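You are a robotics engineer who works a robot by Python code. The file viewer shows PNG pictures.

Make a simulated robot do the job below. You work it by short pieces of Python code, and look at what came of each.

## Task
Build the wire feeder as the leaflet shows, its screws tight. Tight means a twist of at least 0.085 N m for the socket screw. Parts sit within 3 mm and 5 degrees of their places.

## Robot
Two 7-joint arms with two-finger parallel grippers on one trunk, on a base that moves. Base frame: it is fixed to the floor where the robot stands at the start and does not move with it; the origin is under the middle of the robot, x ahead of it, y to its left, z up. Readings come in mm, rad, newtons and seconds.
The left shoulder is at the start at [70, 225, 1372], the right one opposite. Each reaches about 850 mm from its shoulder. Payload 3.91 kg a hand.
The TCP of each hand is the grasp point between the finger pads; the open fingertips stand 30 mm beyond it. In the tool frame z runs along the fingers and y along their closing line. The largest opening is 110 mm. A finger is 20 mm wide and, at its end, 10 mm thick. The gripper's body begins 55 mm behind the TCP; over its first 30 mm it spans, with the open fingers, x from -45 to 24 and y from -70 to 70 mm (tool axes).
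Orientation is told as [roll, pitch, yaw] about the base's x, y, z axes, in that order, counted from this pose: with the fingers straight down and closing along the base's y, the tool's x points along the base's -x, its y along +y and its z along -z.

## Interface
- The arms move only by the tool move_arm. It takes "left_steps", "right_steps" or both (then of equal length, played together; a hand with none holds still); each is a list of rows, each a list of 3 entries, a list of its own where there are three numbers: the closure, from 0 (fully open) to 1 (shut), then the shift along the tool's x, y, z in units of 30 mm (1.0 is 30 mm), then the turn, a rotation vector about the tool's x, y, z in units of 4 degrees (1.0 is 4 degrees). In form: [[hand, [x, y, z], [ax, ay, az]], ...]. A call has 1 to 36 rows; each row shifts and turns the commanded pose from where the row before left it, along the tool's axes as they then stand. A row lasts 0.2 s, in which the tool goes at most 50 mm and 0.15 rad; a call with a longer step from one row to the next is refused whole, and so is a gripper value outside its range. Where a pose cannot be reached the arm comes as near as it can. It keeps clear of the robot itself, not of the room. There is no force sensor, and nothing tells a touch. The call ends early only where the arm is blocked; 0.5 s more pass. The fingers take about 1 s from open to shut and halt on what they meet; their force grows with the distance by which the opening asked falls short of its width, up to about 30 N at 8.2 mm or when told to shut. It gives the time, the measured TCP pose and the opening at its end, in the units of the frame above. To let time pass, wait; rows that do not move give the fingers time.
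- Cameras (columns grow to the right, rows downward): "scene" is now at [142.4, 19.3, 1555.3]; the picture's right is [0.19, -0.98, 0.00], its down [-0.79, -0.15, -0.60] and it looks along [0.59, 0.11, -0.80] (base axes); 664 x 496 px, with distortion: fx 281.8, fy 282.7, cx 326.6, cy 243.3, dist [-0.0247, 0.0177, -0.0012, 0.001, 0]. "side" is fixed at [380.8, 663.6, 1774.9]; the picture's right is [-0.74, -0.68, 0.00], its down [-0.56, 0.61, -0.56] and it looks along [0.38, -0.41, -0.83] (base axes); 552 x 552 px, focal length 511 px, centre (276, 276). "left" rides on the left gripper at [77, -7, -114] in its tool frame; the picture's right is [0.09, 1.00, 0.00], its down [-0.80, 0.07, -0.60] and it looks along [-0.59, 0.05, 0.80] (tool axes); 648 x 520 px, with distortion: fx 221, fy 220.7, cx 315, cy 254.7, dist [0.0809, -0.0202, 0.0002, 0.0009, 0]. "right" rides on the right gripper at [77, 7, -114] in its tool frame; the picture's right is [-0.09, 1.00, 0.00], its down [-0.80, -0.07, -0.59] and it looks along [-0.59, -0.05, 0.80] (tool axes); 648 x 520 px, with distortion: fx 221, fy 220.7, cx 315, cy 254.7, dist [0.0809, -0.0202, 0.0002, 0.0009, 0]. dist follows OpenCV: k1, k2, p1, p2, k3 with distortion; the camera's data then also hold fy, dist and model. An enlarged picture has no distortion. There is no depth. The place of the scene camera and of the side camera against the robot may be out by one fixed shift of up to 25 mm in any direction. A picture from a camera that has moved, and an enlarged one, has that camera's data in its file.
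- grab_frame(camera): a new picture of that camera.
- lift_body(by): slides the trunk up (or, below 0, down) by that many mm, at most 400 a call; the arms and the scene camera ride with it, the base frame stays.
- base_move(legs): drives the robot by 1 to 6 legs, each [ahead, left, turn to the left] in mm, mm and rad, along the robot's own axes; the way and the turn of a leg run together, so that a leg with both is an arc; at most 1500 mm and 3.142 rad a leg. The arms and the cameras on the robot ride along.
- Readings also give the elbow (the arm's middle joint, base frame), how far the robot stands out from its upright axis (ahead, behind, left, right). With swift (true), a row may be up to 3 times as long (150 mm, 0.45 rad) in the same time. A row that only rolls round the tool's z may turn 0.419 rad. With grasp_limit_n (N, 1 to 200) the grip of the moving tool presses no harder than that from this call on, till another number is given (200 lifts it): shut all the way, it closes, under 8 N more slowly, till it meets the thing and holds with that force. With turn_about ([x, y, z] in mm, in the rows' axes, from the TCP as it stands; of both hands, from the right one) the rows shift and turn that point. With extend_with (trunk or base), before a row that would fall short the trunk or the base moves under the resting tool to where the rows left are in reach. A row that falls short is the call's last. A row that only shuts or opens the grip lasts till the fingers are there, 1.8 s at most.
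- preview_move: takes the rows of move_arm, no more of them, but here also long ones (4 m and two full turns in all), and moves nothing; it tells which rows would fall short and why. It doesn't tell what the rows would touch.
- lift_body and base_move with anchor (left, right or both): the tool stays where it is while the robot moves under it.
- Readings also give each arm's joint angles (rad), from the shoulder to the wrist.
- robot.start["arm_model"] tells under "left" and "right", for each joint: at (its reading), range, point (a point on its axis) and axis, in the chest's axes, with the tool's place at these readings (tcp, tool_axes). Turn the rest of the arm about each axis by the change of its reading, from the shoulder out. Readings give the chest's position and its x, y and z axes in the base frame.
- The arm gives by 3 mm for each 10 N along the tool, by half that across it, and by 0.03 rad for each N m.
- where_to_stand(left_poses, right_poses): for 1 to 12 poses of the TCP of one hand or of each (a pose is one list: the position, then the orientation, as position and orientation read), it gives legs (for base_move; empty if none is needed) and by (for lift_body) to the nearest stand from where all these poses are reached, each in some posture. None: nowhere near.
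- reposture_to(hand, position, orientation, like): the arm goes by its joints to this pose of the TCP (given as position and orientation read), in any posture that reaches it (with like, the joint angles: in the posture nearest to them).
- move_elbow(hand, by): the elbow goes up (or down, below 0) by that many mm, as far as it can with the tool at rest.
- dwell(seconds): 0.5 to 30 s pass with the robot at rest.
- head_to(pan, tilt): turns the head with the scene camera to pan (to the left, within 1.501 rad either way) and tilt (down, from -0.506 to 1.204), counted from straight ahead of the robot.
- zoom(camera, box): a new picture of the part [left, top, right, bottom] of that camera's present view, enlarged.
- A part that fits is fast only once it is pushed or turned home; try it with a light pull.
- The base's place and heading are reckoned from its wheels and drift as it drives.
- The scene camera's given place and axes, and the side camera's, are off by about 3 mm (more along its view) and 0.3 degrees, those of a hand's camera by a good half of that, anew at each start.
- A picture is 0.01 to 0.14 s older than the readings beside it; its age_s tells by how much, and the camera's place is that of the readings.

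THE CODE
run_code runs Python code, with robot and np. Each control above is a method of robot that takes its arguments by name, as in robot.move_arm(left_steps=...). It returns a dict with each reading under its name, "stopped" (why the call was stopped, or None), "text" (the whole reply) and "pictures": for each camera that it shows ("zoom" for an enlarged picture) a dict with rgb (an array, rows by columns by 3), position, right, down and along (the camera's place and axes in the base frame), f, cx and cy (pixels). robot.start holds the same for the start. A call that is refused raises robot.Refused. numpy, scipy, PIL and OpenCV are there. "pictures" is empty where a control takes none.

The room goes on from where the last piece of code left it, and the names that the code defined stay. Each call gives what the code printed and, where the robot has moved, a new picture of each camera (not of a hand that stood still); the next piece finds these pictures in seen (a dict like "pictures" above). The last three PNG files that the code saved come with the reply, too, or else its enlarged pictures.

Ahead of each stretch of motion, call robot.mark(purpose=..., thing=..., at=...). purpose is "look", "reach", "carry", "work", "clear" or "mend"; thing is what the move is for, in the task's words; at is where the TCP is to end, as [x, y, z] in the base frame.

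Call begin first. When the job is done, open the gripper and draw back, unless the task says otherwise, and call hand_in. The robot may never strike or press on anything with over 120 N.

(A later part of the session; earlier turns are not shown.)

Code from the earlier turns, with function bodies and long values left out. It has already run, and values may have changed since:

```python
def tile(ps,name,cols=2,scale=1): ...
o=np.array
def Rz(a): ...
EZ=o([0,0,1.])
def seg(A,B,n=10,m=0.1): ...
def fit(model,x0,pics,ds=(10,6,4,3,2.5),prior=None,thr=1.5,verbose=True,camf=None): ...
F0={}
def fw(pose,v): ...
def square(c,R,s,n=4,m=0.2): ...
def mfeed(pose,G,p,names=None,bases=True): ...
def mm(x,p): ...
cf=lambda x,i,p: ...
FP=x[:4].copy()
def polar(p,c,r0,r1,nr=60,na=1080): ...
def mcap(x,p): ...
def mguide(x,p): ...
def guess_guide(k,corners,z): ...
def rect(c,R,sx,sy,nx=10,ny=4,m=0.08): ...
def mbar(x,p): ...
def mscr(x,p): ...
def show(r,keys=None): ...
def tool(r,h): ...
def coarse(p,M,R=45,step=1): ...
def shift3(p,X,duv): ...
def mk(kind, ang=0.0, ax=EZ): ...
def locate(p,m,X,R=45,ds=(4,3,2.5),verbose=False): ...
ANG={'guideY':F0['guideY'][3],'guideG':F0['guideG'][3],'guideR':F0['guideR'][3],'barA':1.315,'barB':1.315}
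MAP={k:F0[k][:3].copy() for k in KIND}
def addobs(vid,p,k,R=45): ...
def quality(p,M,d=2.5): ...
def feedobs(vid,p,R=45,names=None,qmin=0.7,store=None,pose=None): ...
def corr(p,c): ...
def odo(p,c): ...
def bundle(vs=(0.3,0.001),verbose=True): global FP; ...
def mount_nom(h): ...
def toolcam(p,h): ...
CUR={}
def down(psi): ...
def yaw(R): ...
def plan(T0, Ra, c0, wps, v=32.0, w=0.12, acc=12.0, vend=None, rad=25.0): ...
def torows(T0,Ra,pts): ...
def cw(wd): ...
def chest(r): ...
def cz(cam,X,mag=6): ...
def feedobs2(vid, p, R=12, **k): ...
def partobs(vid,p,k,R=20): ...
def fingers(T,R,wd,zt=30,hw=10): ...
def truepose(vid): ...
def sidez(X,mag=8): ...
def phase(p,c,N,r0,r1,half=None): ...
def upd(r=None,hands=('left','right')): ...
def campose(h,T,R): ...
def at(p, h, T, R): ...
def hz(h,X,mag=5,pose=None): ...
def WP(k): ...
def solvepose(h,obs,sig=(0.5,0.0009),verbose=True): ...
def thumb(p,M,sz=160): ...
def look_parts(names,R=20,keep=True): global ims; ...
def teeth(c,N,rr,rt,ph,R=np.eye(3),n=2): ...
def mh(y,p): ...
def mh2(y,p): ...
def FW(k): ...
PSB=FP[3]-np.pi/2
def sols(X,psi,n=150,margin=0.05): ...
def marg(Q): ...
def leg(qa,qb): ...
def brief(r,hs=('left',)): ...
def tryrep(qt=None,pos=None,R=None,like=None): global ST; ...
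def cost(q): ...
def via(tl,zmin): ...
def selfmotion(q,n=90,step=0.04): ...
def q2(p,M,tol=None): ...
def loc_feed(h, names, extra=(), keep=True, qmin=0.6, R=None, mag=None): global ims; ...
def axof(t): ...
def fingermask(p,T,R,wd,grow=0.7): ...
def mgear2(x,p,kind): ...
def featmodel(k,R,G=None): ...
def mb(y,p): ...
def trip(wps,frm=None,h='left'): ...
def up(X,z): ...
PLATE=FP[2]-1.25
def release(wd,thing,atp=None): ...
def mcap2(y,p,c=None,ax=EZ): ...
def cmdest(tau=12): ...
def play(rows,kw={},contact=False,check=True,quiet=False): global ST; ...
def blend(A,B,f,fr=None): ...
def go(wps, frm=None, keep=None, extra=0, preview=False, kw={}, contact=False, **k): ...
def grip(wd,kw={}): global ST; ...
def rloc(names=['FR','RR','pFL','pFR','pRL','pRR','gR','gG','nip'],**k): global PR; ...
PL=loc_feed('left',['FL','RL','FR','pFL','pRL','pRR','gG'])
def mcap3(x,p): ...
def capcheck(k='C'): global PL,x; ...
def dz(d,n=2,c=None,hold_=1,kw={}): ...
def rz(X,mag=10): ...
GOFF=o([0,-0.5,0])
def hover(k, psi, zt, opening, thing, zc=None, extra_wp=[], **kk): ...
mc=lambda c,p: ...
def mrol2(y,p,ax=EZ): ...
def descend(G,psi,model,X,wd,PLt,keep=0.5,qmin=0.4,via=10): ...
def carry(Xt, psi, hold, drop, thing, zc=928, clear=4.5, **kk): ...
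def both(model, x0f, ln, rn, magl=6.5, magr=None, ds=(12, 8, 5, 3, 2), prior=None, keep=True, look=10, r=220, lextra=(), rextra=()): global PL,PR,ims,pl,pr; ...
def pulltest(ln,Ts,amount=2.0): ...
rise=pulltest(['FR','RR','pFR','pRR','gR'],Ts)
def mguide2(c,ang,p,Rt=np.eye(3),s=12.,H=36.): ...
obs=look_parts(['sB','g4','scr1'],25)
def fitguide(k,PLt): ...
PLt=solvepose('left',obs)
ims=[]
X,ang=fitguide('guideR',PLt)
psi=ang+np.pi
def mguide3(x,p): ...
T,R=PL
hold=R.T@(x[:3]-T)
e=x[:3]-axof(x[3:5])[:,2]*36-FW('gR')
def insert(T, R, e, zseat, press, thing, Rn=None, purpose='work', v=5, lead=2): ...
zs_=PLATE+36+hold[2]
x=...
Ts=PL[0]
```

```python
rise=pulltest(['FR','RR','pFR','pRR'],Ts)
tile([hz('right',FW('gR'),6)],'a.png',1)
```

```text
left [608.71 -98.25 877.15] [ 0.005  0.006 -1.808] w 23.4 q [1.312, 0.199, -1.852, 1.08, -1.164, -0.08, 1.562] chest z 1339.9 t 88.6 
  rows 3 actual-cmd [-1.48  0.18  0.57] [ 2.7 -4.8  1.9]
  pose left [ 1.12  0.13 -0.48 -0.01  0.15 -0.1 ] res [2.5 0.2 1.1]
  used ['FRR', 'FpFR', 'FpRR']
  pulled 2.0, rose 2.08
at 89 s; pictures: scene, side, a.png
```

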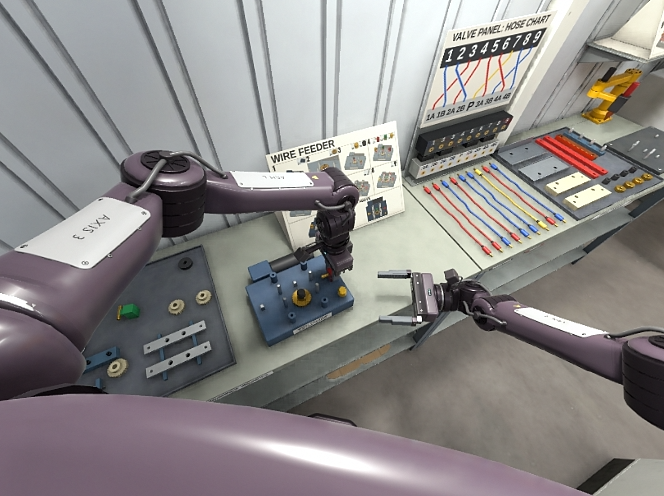

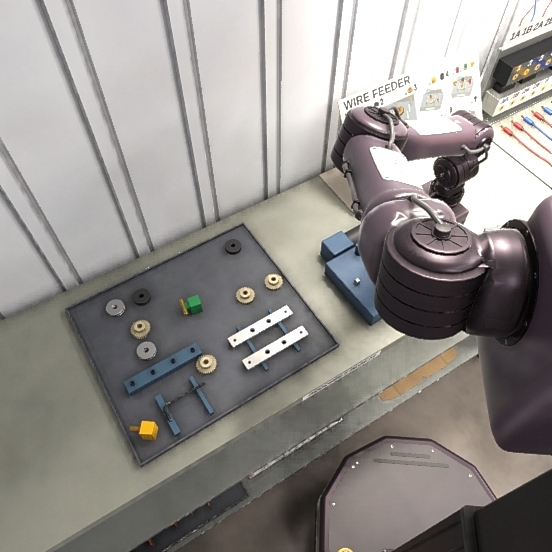

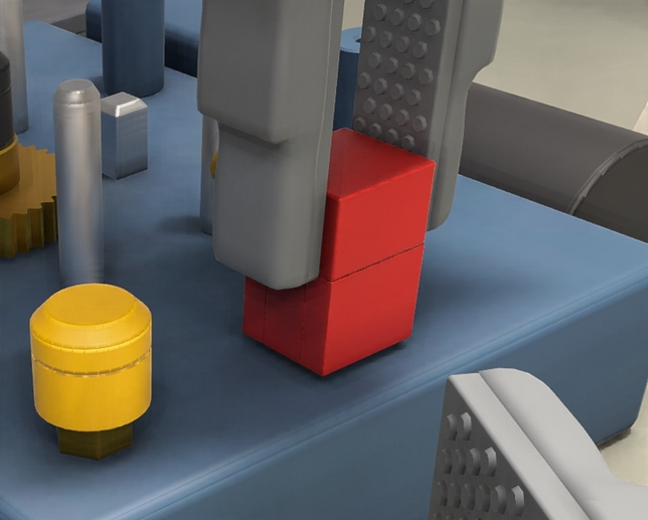

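```python
r=dz(-11,4)
P=loc_feed('left',['FR','RR','pFR','pRR'],keep=False);print(P[0],P[0][2]-cmdest()[0][2])
rise=pulltest(['FR','RR','pFR','pRR'],P[0],1.5)
tile([hz('right',FW('gR'),6)],'a.png',1)
```

```text
left [609.67 -98.48 874.82] [ 0.003  0.005 -1.807] w 23.4 q [1.304, 0.185, -1.854, 1.049, -1.161, -0.07, 1.545] chest z 1339.9 t 89.7 
  rows 5 actual-cmd [-0.52 -0.05  9.24] [ 2.2 -2.3  2.5]
  pose left [ 0.25  0.31 -0.27 -0.04 -0.02 -0.08] res [0.2 0.1]
  used ['FpFR', 'FpRR']
[609.92  -98.173 874.545] 8.960429425400548
left [609.42 -98.25 876.34] [ 0.004  0.008 -1.808] w 23.4 q [1.309, 0.194, -1.847, 1.072, -1.169, -0.08, 1.557] chest z 1339.4 t 90.8 
  rows 3 actual-cmd [-0.77  0.18  0.3 ] [ 4.6 -4.1  1.5]
  pose left [ 0.31 -0.19 -0.05 -0.02 -0.01  0.25] res [0.5 0.4]
  used ['FpFR', 'FpRR']
  pulled 1.5, rose 1.74
at 91 s; pictures: scene, side, a.png
```

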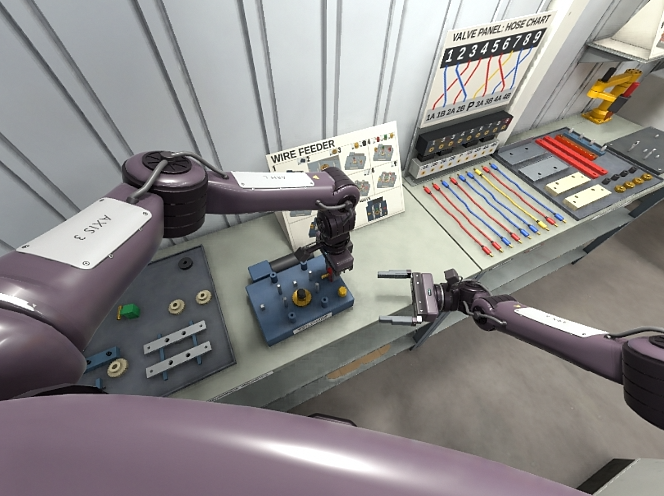

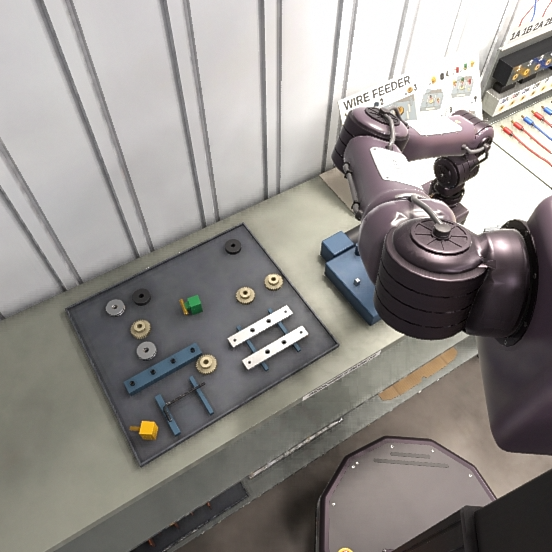

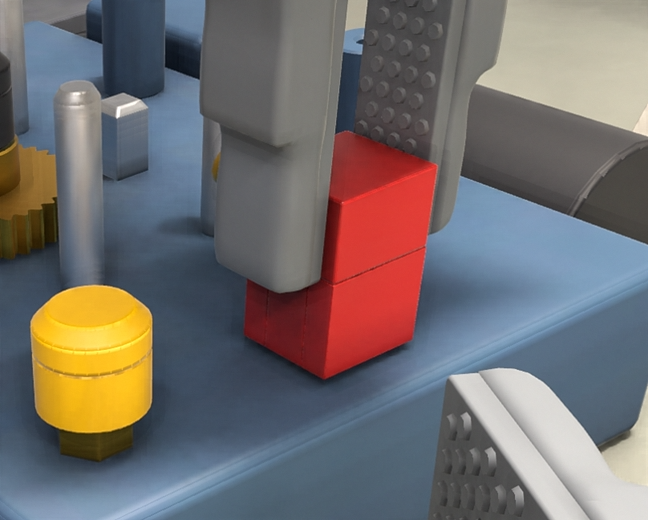

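```python
r=dz(-2.2,1,hold_=0)
release(34,'red guide')
ANG['guideG']=F0['guideG'][3]+0.012;ANG['guideY']=F0['guideY'][3]+0.012
PSA=FP[3];PSR=FP[3]-np.pi
T=CUR['left'][0];G=up(MAP['guideG'],833.5);Hh=FW('gG')
for p0,p1 in[(ANG['guideG']-np.pi,PSA),(ANG['guideG']-2*np.pi,PSR)]:
    mid=(PSB+p0)/2
    trip([(up(T,920),None),((up(T,920)+up(G,900))/2,down(mid)),(up(G,900),down(p0)),(G,None),(up(G,922),None),(up(Hh,934),down(p1)),(up(Hh,874),None)])
```

```text
left [610.34 -98.12 874.71] [ 0.002  0.006 -1.809] w 23.4 q [1.307, 0.194, -1.848, 1.068, -1.164, -0.08, 1.553] chest z 1339.5 t 91.2 
  rows 1 actual-cmd [0.15 0.31 0.86] [ 3.2 -1.6  1.1]
left [609.49 -99.07 874.25] [ 0.002  0.008 -1.808] w 33.4 q [1.306, 0.192, -1.848, 1.065, -1.164, -0.079, 1.552] chest z 1339.5 t 92.2 
left hand would fall short: row 6 (row 6: joint 5, 7 at its end (1 is at the shoulder); short by 4.0 mm and 0.017 rad; another posture of the arm reaches the last pose; with extend_with the robot looks for a place from which the rows are in reach)
every row is in reach
at 92 s; pictures: scene, left, side
```

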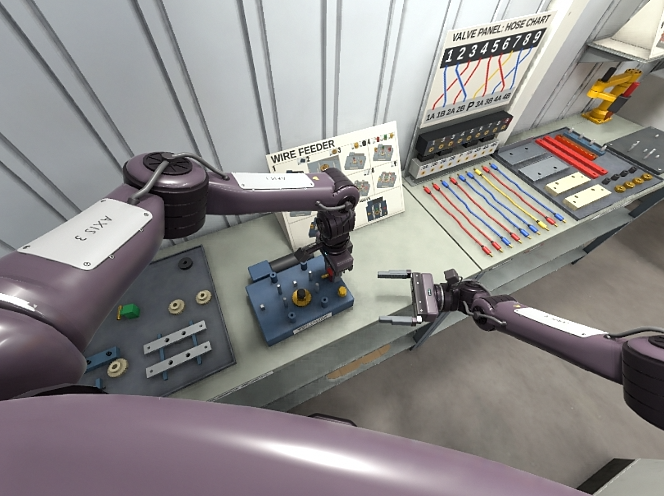

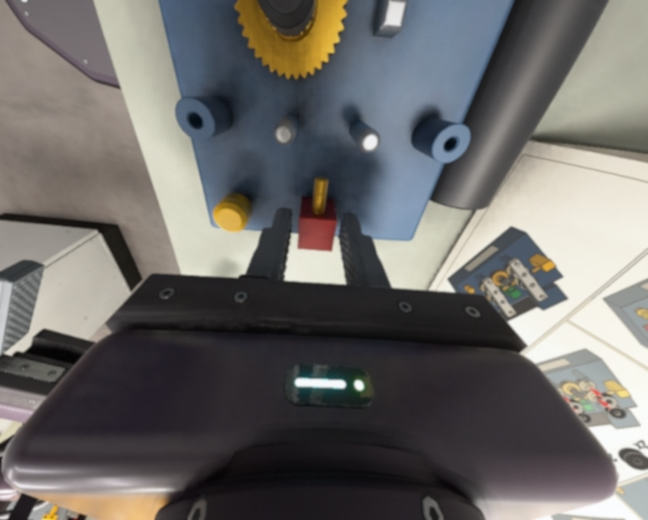

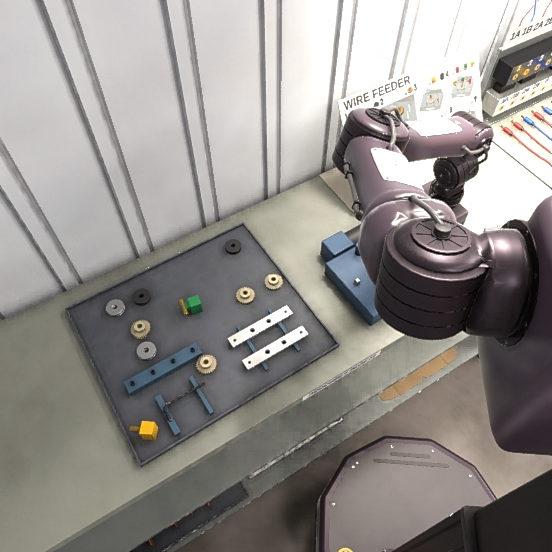

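```python
psi=ANG['guideG']-2*np.pi;T=cmdest()[0]
mid=(up(T,920)+up(G,905))/2
r=hover('guideG',psi,833.5,37,'green guide',zc=920,extra_wp=[(mid,down((PSB+psi)/2),None)],w=0.145,v=40,acc=16)
ims=[];obs=look_parts(['g1','g4','kA','barA'],25)
PLt=solvepose('left',obs);X,ang=fitguide('guideG',PLt);tile(ims,'a.png',3)
```

```text
left [888.02 372.62 863.6 ] [0.002 0.001 1.149] w 36.4 q [1.506, 1.435, -2.272, 1.377, -0.812, 0.126, -2.674] chest z 1337.4 t 99.3 
  rows 30 actual-cmd [-0.26  0.27  1.43] [-0.2  1.9  0.9]
  miss [-0.38  0.38  1.94]
   g1 [ 0.6  -1.93  0.  ] q 0.29
   g4 [-1.91  8.64  0.  ] q 0.10
   kA [ 1.34 -1.52  0.  ] q 0.20
   barA [ 0.57 -1.34  0.  ] q 0.37
  pose left [0. 0. 0. 0. 0. 0.] res []
  fit [889.88 370.6    1.16  12.05] inl 50/60 med 0.43
guideG [ 1.034 -1.438] 0.008464401584189929
at 99 s; pictures: scene, left, side, a.png
```

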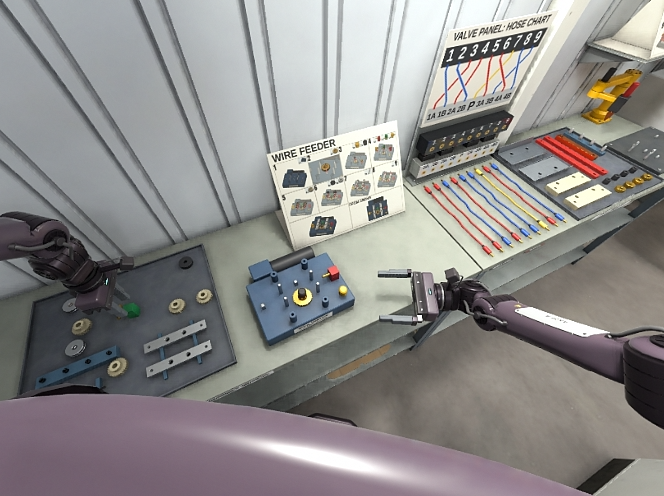

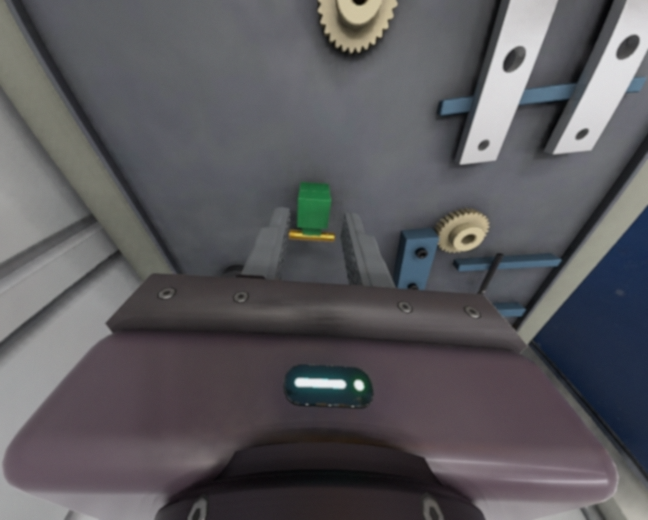

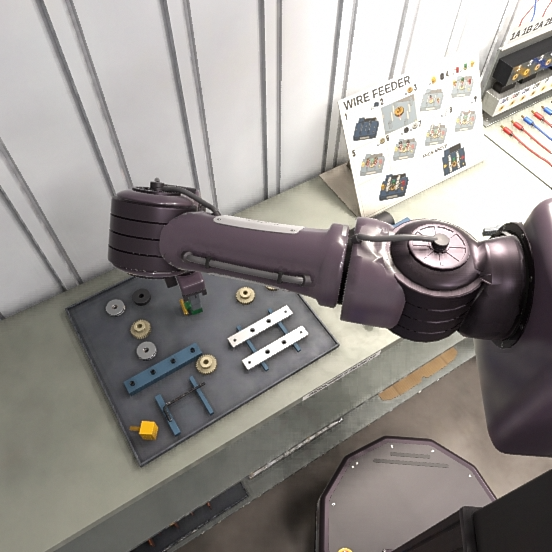

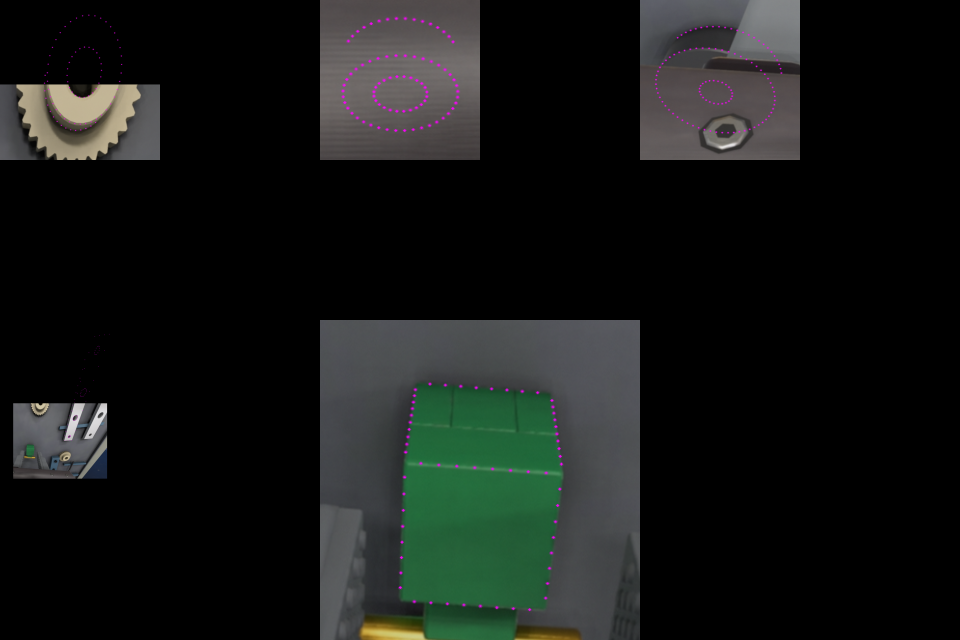

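```python
ims=[];obs=look_parts(['g3','scr4'],25)
PLt=solvepose('left',obs);X,ang=fitguide('guideG',PLt)
psi=ang
r=descend(up(X,833.5)-down(psi)@GOFF,psi,lambda c,p:mguide2(c,ang,p),X,14,PLt,via=17)
hold=o([0,-0.5,CUR['left'][0][2]-821.45])
r=carry(FW('gG'),PSR,hold,36,'green guide to the middle peg',zc=938,v=42,w=0.14)
x=both(mguide3,lambda T,R:np.r_[T+R@hold,0,0,yaw(R)],['RL','RR','pRL','pRR','FL','FR','gY'],['FL','FR','RR','pFL','pFR','pRR'],magl=5,prior=[2,2,1,.01,.01,.02],look=18,r=260)
T,R=PL;hold=R.T@(x[:3]-T);e=x[:3]-axof(x[3:5])[:,2]*36-FW('gG');dy=(x[5]-PSR+np.pi)%(2*np.pi)-np.pi;print('bottom to peg',e,'yaw off',dy)
```

```text
g3 [ 0.46 -1.57  0.  ] q 0.57
   scr4 [ 0.46 -1.46  0.  ] q 0.64
  pose left [-0.18  0.86  0.59  0.31  0.21 -0.3 ] res [0.8 0.7]
  fit [889.77 371.72   1.16  12.11] inl 54/60 med 0.42
guideG [ 0.924 -0.313] 0.008699687541988688
left [890.1  372.06 833.44] [-0.005  0.003  1.157] w 36.4 q [1.401, 1.356, -2.288, 1.307, -0.689, 0.168, -2.615] chest z 1337.4 t 100.6 
  rows 5 actual-cmd [0.46 0.39 0.64] [-4.4 -1.2  0.8]
  miss [ 0.79  0.13 -0.06]
  before closing: part in hand [ 1.05 -0.54 12.  ] q 0.85
left [889.54 371.46 832.64] [-0.004 -0.002  1.158] w 23.0 q [1.4, 1.353, -2.288, 1.307, -0.691, 0.162, -2.611] chest z 1337.4 t 101.4 
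left [657.1   -4.1  895.44] [-0.002 -0.     2.904] w 23.0 q [1.347, 0.578, -1.827, 1.489, -1.176, -0.157, -0.009] chest z 1336.1 t 106.7 
  rows 21 actual-cmd [-0.04  0.46  0.12] [ 1.6 -0.3 -4.6]
  miss [-0.24  0.67  0.12]
  pose right [-0.02  0.21  0.05  0.39  0.17 -0.37] res [0.4 0.6 0.3 0.7 0.6 0.3]
  used ['FFL', 'FFR', 'FRR', 'FpFL', 'FpFR', 'FpRR']
  pose left [-1.44  0.09  0.24 -0.31  0.28  0.46] res [2.1 0.8 0.8 2.6]
  used ['FRR', 'FpRL', 'FpRR', 'FgY']
Traceback (most recent call last):
  File "code83", line 8, in <module>
    x=both(mguide3,lambda T,R:np.r_[T+R@hold,0,0,yaw(R)],['RL','RR','pRL','pRR','FL','FR','gY'],['FL','FR','RR','pFL','pFR','pRR'],magl=5,prior=[2,2,1,.01,.01,.02],look=18,r=260)
  File "code74", line 8, in both
    x=fit(model,x0,[pl,pr],ds=ds,prior=prior)
  File "code12", line 51, in fit
    S=least_squares(rs,x,loss=loss,f_scale=max(0.6,d/5),diff_step=None,max_nfev=25);x=S.x
  File "code12", line 46, in rs
    q=cf(x,i,p);r.append((((prj(q,model(x,q)[:,:3])-e)*nn).sum(1))[ok])
                            ~~~~~~~~~~~~~~~~~~~~~~~^~
ValueError: operands could not be broadcast together with shapes (68,2) (60,2)
at 107 s; pictures: scene, left, side, 783_zoom.png, 784_zoom.png, 785_zoom.png
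```

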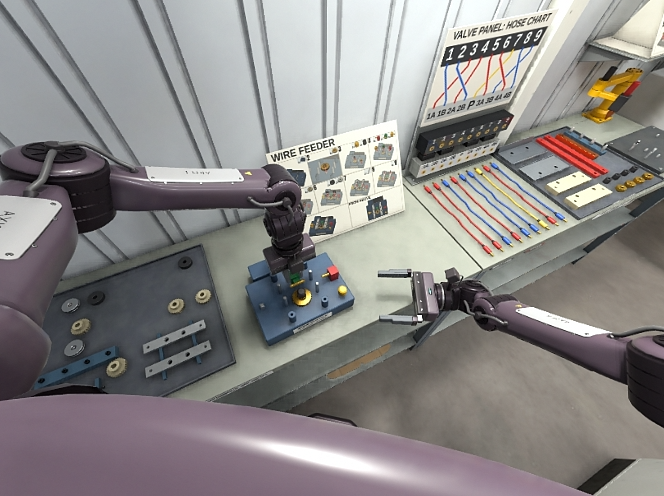

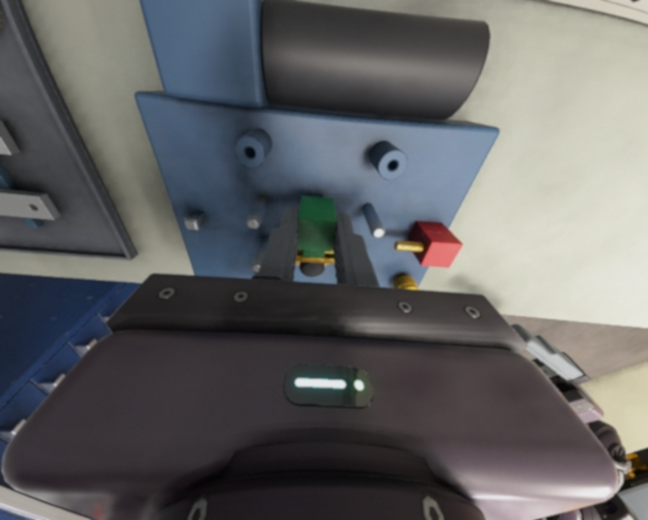

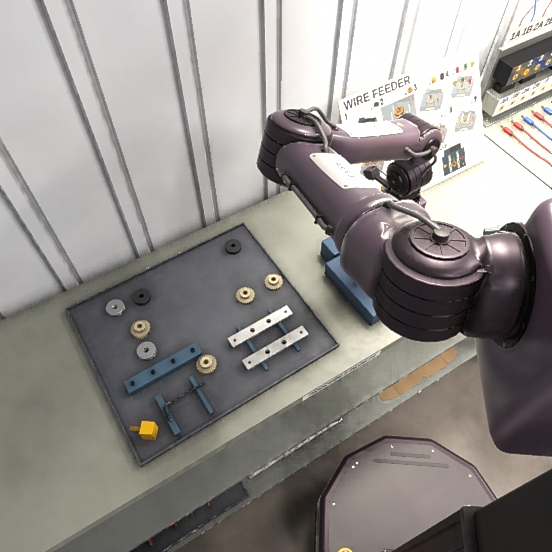

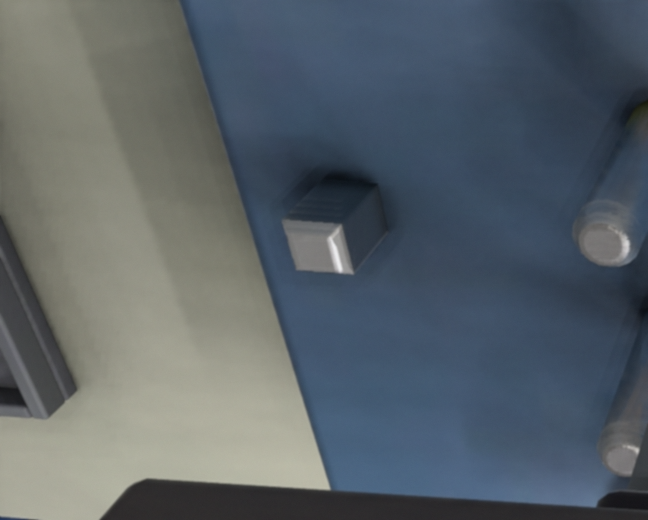

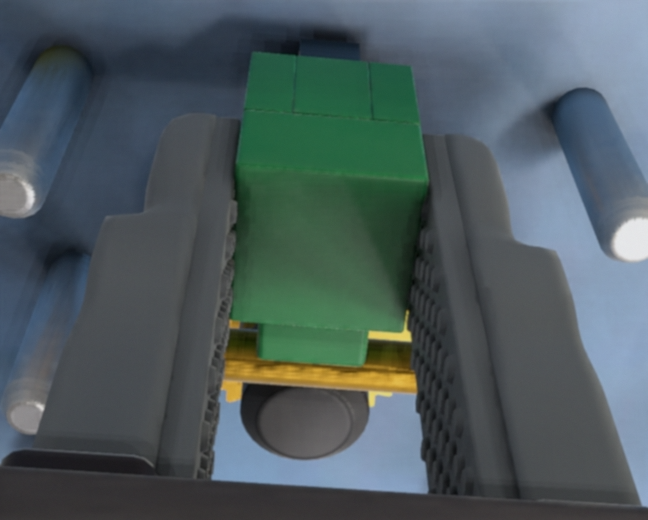

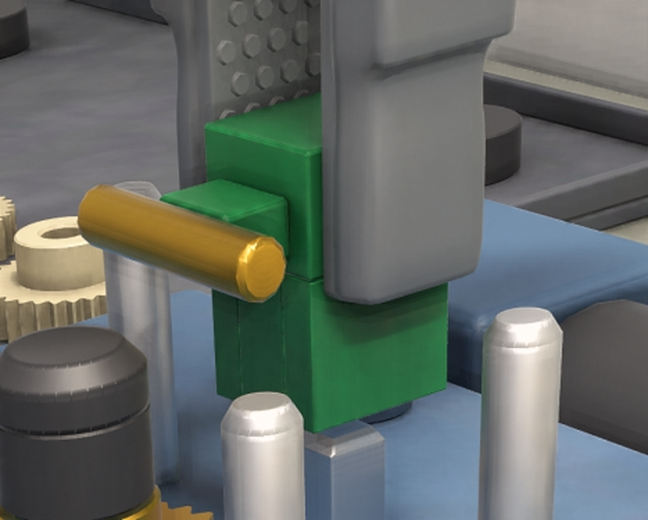

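```python
def mguide2(c,ang,p,Rt=np.eye(3),s=12.,H=36.):
    R=Rt@Rz(ang);out=[square(c,R,s-.2,8,0.1)];ez=R[:,2]
    if '_vis' not in p:p['_vis']=[(p['position']-c)@(R@Rz(i*np.pi/2))[:,0]-s>8 for i in range(4)]
    for i in range(4):
        n=R@Rz(i*np.pi/2);A=c+n@o([s,s,0]);B=c+n@o([s,-s,0]);vis=p['_vis'][i];vis2=p['_vis'][(i+1)%4]
        if vis: out.append(seg(A-ez*H,B-ez*H,8))
        if vis!=vis2: A=c+n@o([s-.12,s-.12,0]);out.append(seg(A,A-ez*H,10))
    return np.vstack(out)
x=both(mguide3,lambda T,R:np.r_[T+R@hold,0,0,yaw(R)],['RR','pRL','pRR'],['FL','FR','RR','pFL','pFR','pRR'],magl=5,prior=[2,2,1,.01,.01,.02],look=18,r=260,keep=False)
T,R=PL;hold=R.T@(x[:3]-T);e=x[:3]-axof(x[3:5])[:,2]*36-FW('gG');dy=(x[5]-PSR+np.pi)%(2*np.pi)-np.pi;print('bottom to peg',e,'yaw off',dy)
```

```text
pose right [-0.02  0.21  0.06  0.39  0.17 -0.35] res [0.3 0.5 0.3 0.7 0.6 0.3]
  used ['FFL', 'FFR', 'FRR', 'FpFL', 'FpFR', 'FpRR']
  pose left [-1.31  0.15  0.45 -0.14  0.2  -0.27] res [1.8 0.6 0.6]
  used ['FRR', 'FpRL', 'FpRR']
  fit [656.84  -3.59 884.49  -0.    -0.     2.91] inl 50/128 med 0.27
  TCP [655.79  -3.95 895.89] in hand [ 0.94 -0.57 11.4 ] tilt [-0.    -0.003]
bottom to peg [-0.508  0.676  4.862] yaw off -7.904656160029333e-05
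at 107 s; pictures: b.png
```

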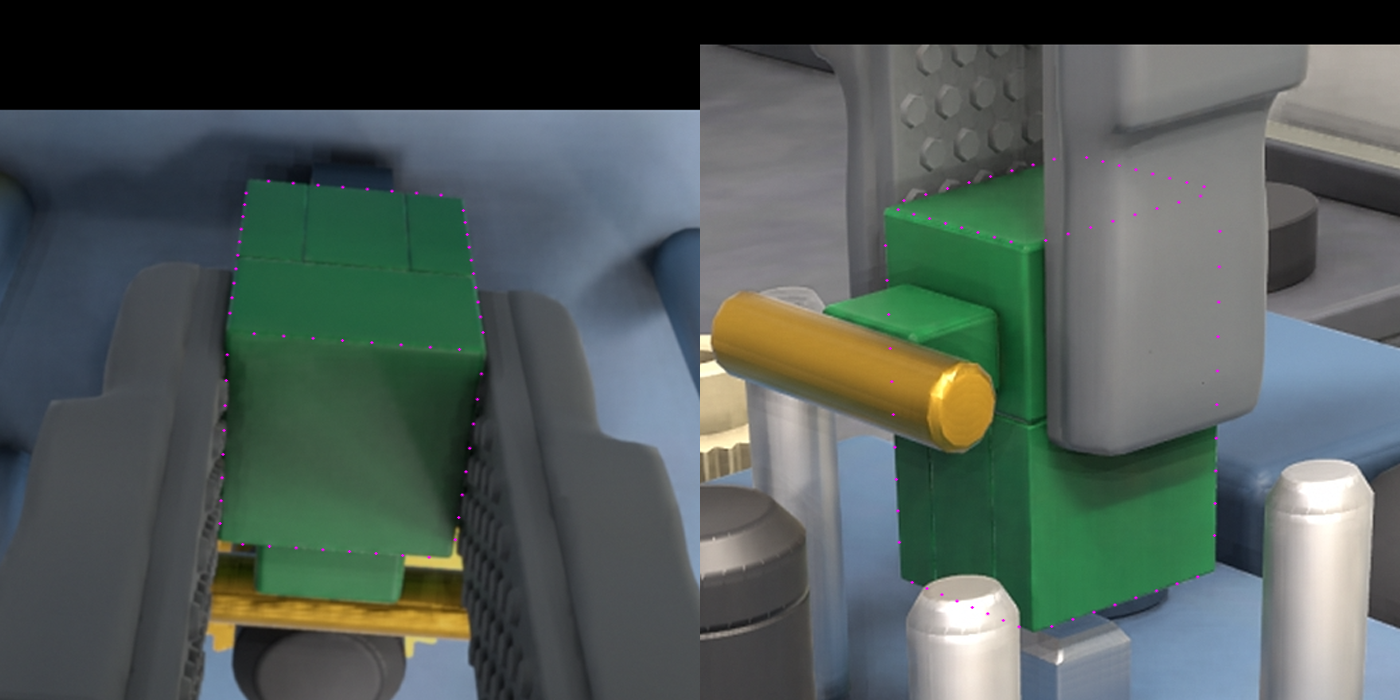

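```python
zs_=PLATE+36+hold[2]
r=insert(T,R,e,zs_,2,'green guide onto the middle peg',Rn=Rz(-dy)@R,purpose='carry')
x=both(mguide3,lambda T,R:np.r_[T+R@hold,0,0,yaw(R)],['RR','pRL','pRR'],['FL','FR','RR','pFL','pFR','pRR'],magl=5,prior=[2,2,1,.01,.01,.02],look=18,r=260,keep=False)
print('bottom over plate',x[2]-36-PLATE,'off',x[:2]-FW('gG')[:2],'yaw',(x[5]-PSR+np.pi)%(2*np.pi)-np.pi,'press',PL[0][2]-cmdest()[0][2])
```

```text
left [657.46  -4.59 872.47] [-0.002  0.001  2.905] w 23.0 q [1.306, 0.55, -1.843, 1.428, -1.131, -0.169, -0.04] chest z 1335.7 t 108.2 
  rows 7 actual-cmd [0.56 0.39 1.9 ] [ 1.3 -1.5 -1.8]
  miss [1.16 0.03 1.63]
  pose right [-0.07  0.29  0.13  0.51  0.13 -0.22] res [0.7 0.4 0.2 0.4 0.4 0.5]
  used ['FFL', 'FFR', 'FRR', 'FpFL', 'FpFR', 'FpRR']
  pose left [-1.32  0.26  0.56 -0.19  0.14 -0.35] res [1.8 0.6 0.4]
  used ['FRR', 'FpRL', 'FpRR']
  fit [657.19  -3.83 861.46  -0.01   0.     2.93] inl 45/128 med 0.45
  TCP [656.14  -4.33 873.03] in hand [ 0.89 -0.71 11.57] tilt [-0.011  0.   ]
bottom over plate 0.0213025182988531 off [-0.266  0.461] yaw 0.016936852708727912 press 2.4645784108791986
at 108 s; pictures: scene, left, side, b.png
```

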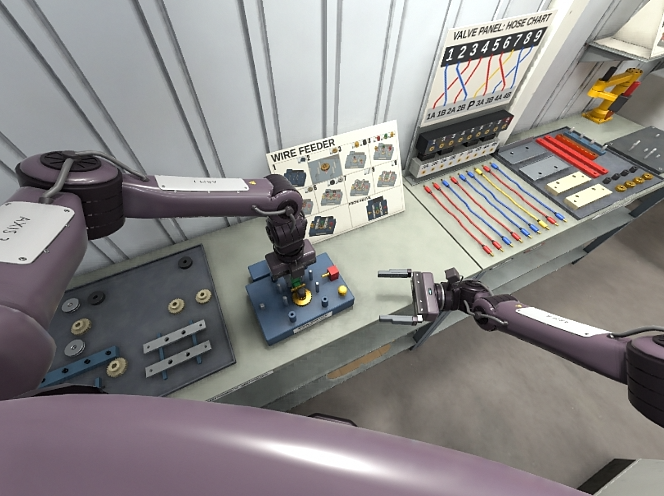

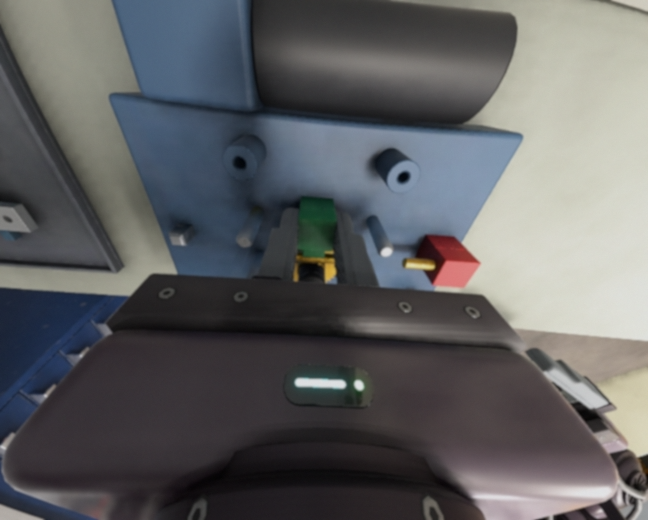

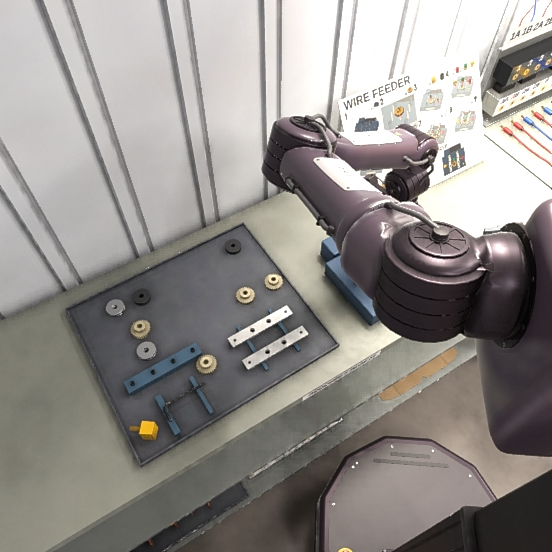

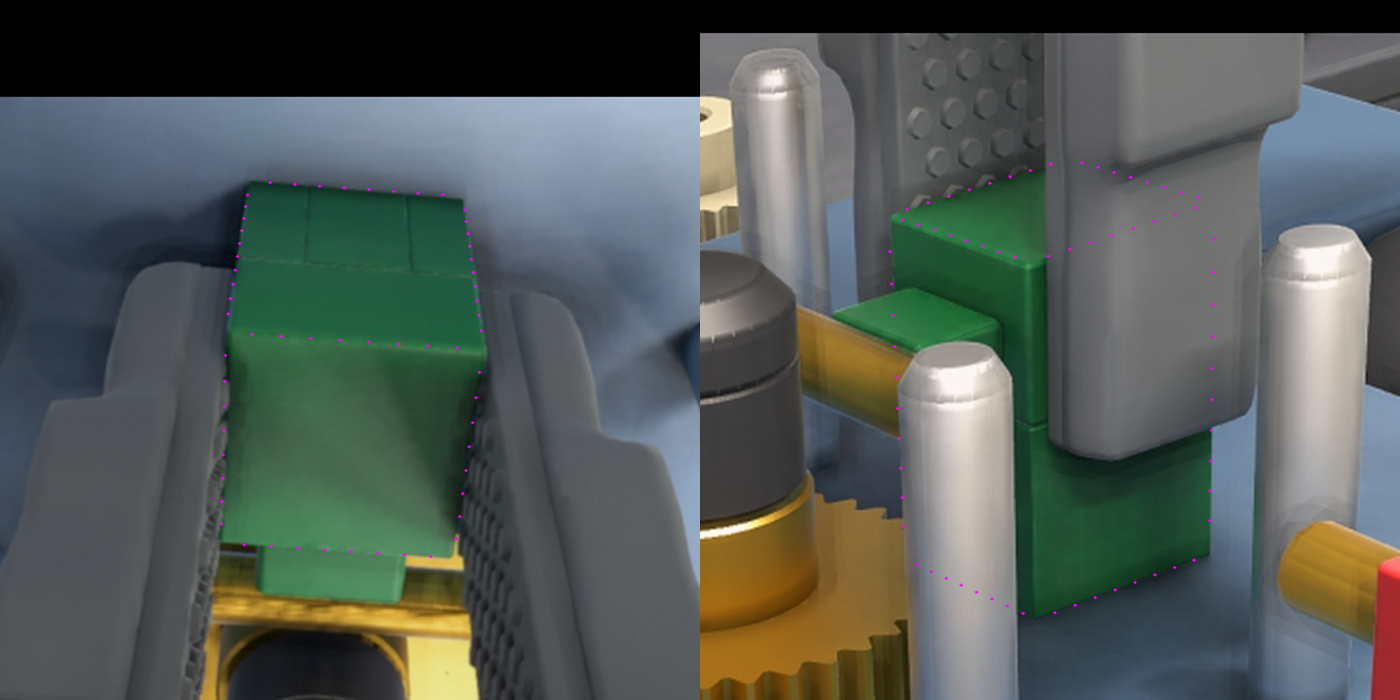

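```python
release(32,'green guide')
psi=ANG['guideY']-np.pi;PSD=PSB-np.pi
T=CUR['left'][0];G=up(MAP['guideY'],833.5);Hh=FW('gY')
trip([(up(T,920),None),(up(G,905),down(psi)),(G,None),(up(G,922),None),(up(Hh,934),down(PSD)),(up(Hh,874),None)])
r=hover('guideY',psi,833.5,37,'yellow guide',zc=920,v=42,w=0.14)
tile([hz('left',MAP['guideY'],2)],'a.png',1)
```

```text
left [656.    -4.21 870.36] [-0.004 -0.001  2.905] w 32.0 q [1.302, 0.548, -1.845, 1.428, -1.127, -0.171, -0.04] chest z 1335.4 t 109.2 
every row is in reach
left [748.21 617.1  862.32] [-0.002 -0.    -2.459] w 36.9 q [1.283, 2.059, -2.311, 1.585, -0.572, 0.12, -0.459] chest z 1338.5 t 114.7 
  rows 22 actual-cmd [ 0.23 -0.01  0.37] [ 1.1  1.2 -3. ]
  miss [0.47 0.01 0.66]
at 115 s; pictures: scene, left, side, a.png
```

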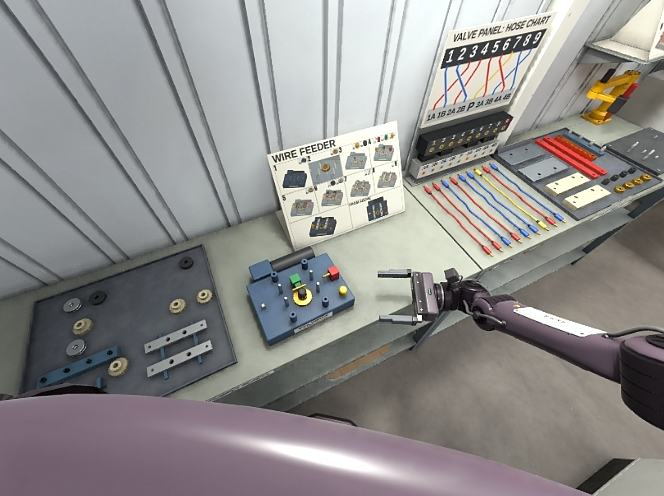

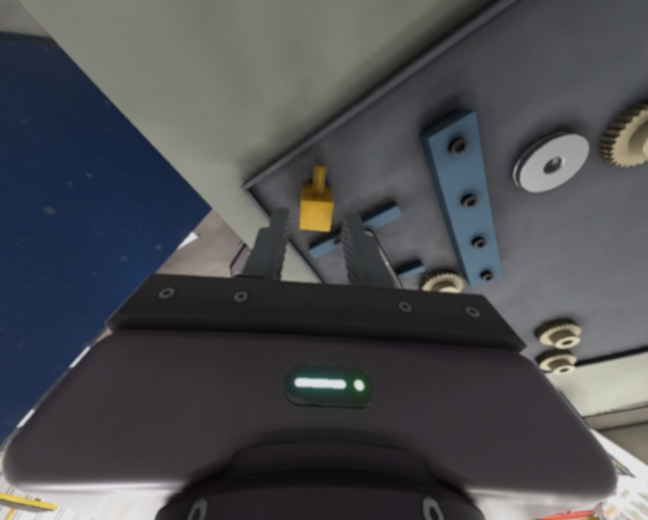

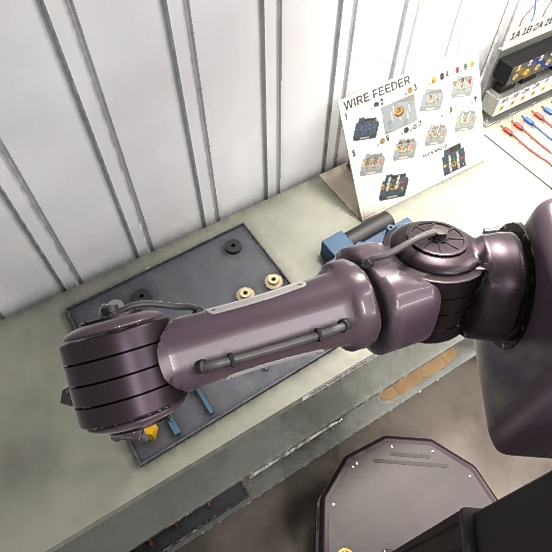

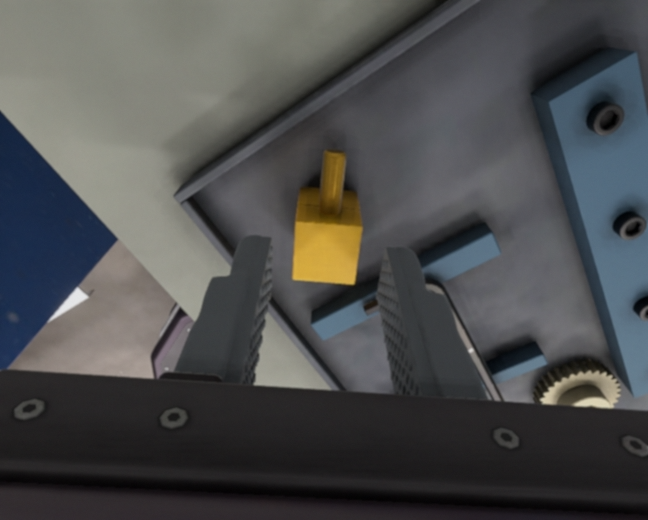

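```python
ims=[];obs=look_parts(['scr1','scr2','scr3','sB'],25)
PLt=solvepose('left',obs);X,ang=fitguide('guideY',PLt);tile(ims,'a.png',5)
psi=ang-np.pi
r=descend(up(X,833.5)-down(psi)@GOFF,psi,lambda c,p:mguide2(c,ang,p),X,14,PLt,via=17)
hold=o([0,-0.5,CUR['left'][0][2]-821.45])
r=carry(FW('gY'),PSD,hold,36,'yellow guide to the left peg',zc=925,v=42,w=0.14)
x=both(mguide3,lambda T,R:np.r_[T+R@hold,0,0,yaw(R)],['FL','RL','pFL','pRL'],['FL','FR','RR','pFL','pFR','pRR'],magl=5,prior=[2,2,1,.01,.01,.02],look=18,r=260)
T,R=PL;hold=R.T@(x[:3]-T);e=x[:3]-axof(x[3:5])[:,2]*36-FW('gY');dy=(x[5]-PSD+np.pi)%(2*np.pi)-np.pi;print('bottom to peg',e,'yaw off',dy)
```

```text
scr1 [0.6  0.33 0.  ] q 0.75
   scr2 [0.62 0.27 0.  ] q 0.61
   scr3 [0.52 0.25 0.  ] q 0.64
   sB [0.59 0.21 0.  ] q 0.43
  pose left [-0.54 -0.33 -0.06 -0.02  0.1  -0.09] res [0.4 0.4 0.4]
  fit [747.23 617.36   0.69  12.12] inl 53/60 med 0.39
guideY [-0.197 -0.11 ] 0.004548606955292023
left [747.12 615.25 833.87] [-0.004  0.    -2.45 ] w 36.9 q [1.353, 1.979, -2.463, 1.52, -0.482, 0.131, -0.408] chest z 1338.5 t 116.0 
  rows 5 actual-cmd [-0.3  -1.53  0.31] [ 3.2  2.3 -0.1]
  miss [-0.42 -1.73  0.37]
  before closing: part in hand [ 1.91 -0.19 12.42] q 0.68
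left [746.89 615.03 834.66] [ 0.004 -0.001 -2.449] w 23.6 q [1.353, 1.986, -2.463, 1.522, -0.473, 0.131, -0.412] chest z 1338.5 t 117.0 
left [656.01 100.05 899.36] [-0.002 -0.003  1.341] w 23.6 q [1.22, 0.916, -1.721, 1.834, -1.204, -0.318, -1.599] chest z 1336.4 t 123.2 
  rows 26 actual-cmd [-0.17 -0.58  1.67] [ 3.  -3.   2.8]
  miss [-0.14 -0.71  2.02]
  pose right [ 0.23 -0.06  0.09  0.35 -0.06 -0.29] res [0.9 0.8 0.3 0.4 0.5]
  used ['FFL', 'FFR', 'FRR', 'FpFR', 'FpRR']
  pose left [-0.65  1.81 -0.27  0.2   0.33  0.23] res [1.3 1.9 2.1 2.7]
  used ['FFL', 'FRL', 'FpFL', 'FpRL']
  fit [655.36  99.27 886.15   0.01  -0.     1.35] inl 52/128 med 0.49
  TCP [655.36 101.86 899.08] in hand [ 2.57 -0.57 12.92] tilt [ 0.009 -0.004]
bottom to peg [-1.141 -1.047  6.527] yaw off 0.011635580337266305
at 123 s; pictures: scene, left, side, a.png, b.png
```

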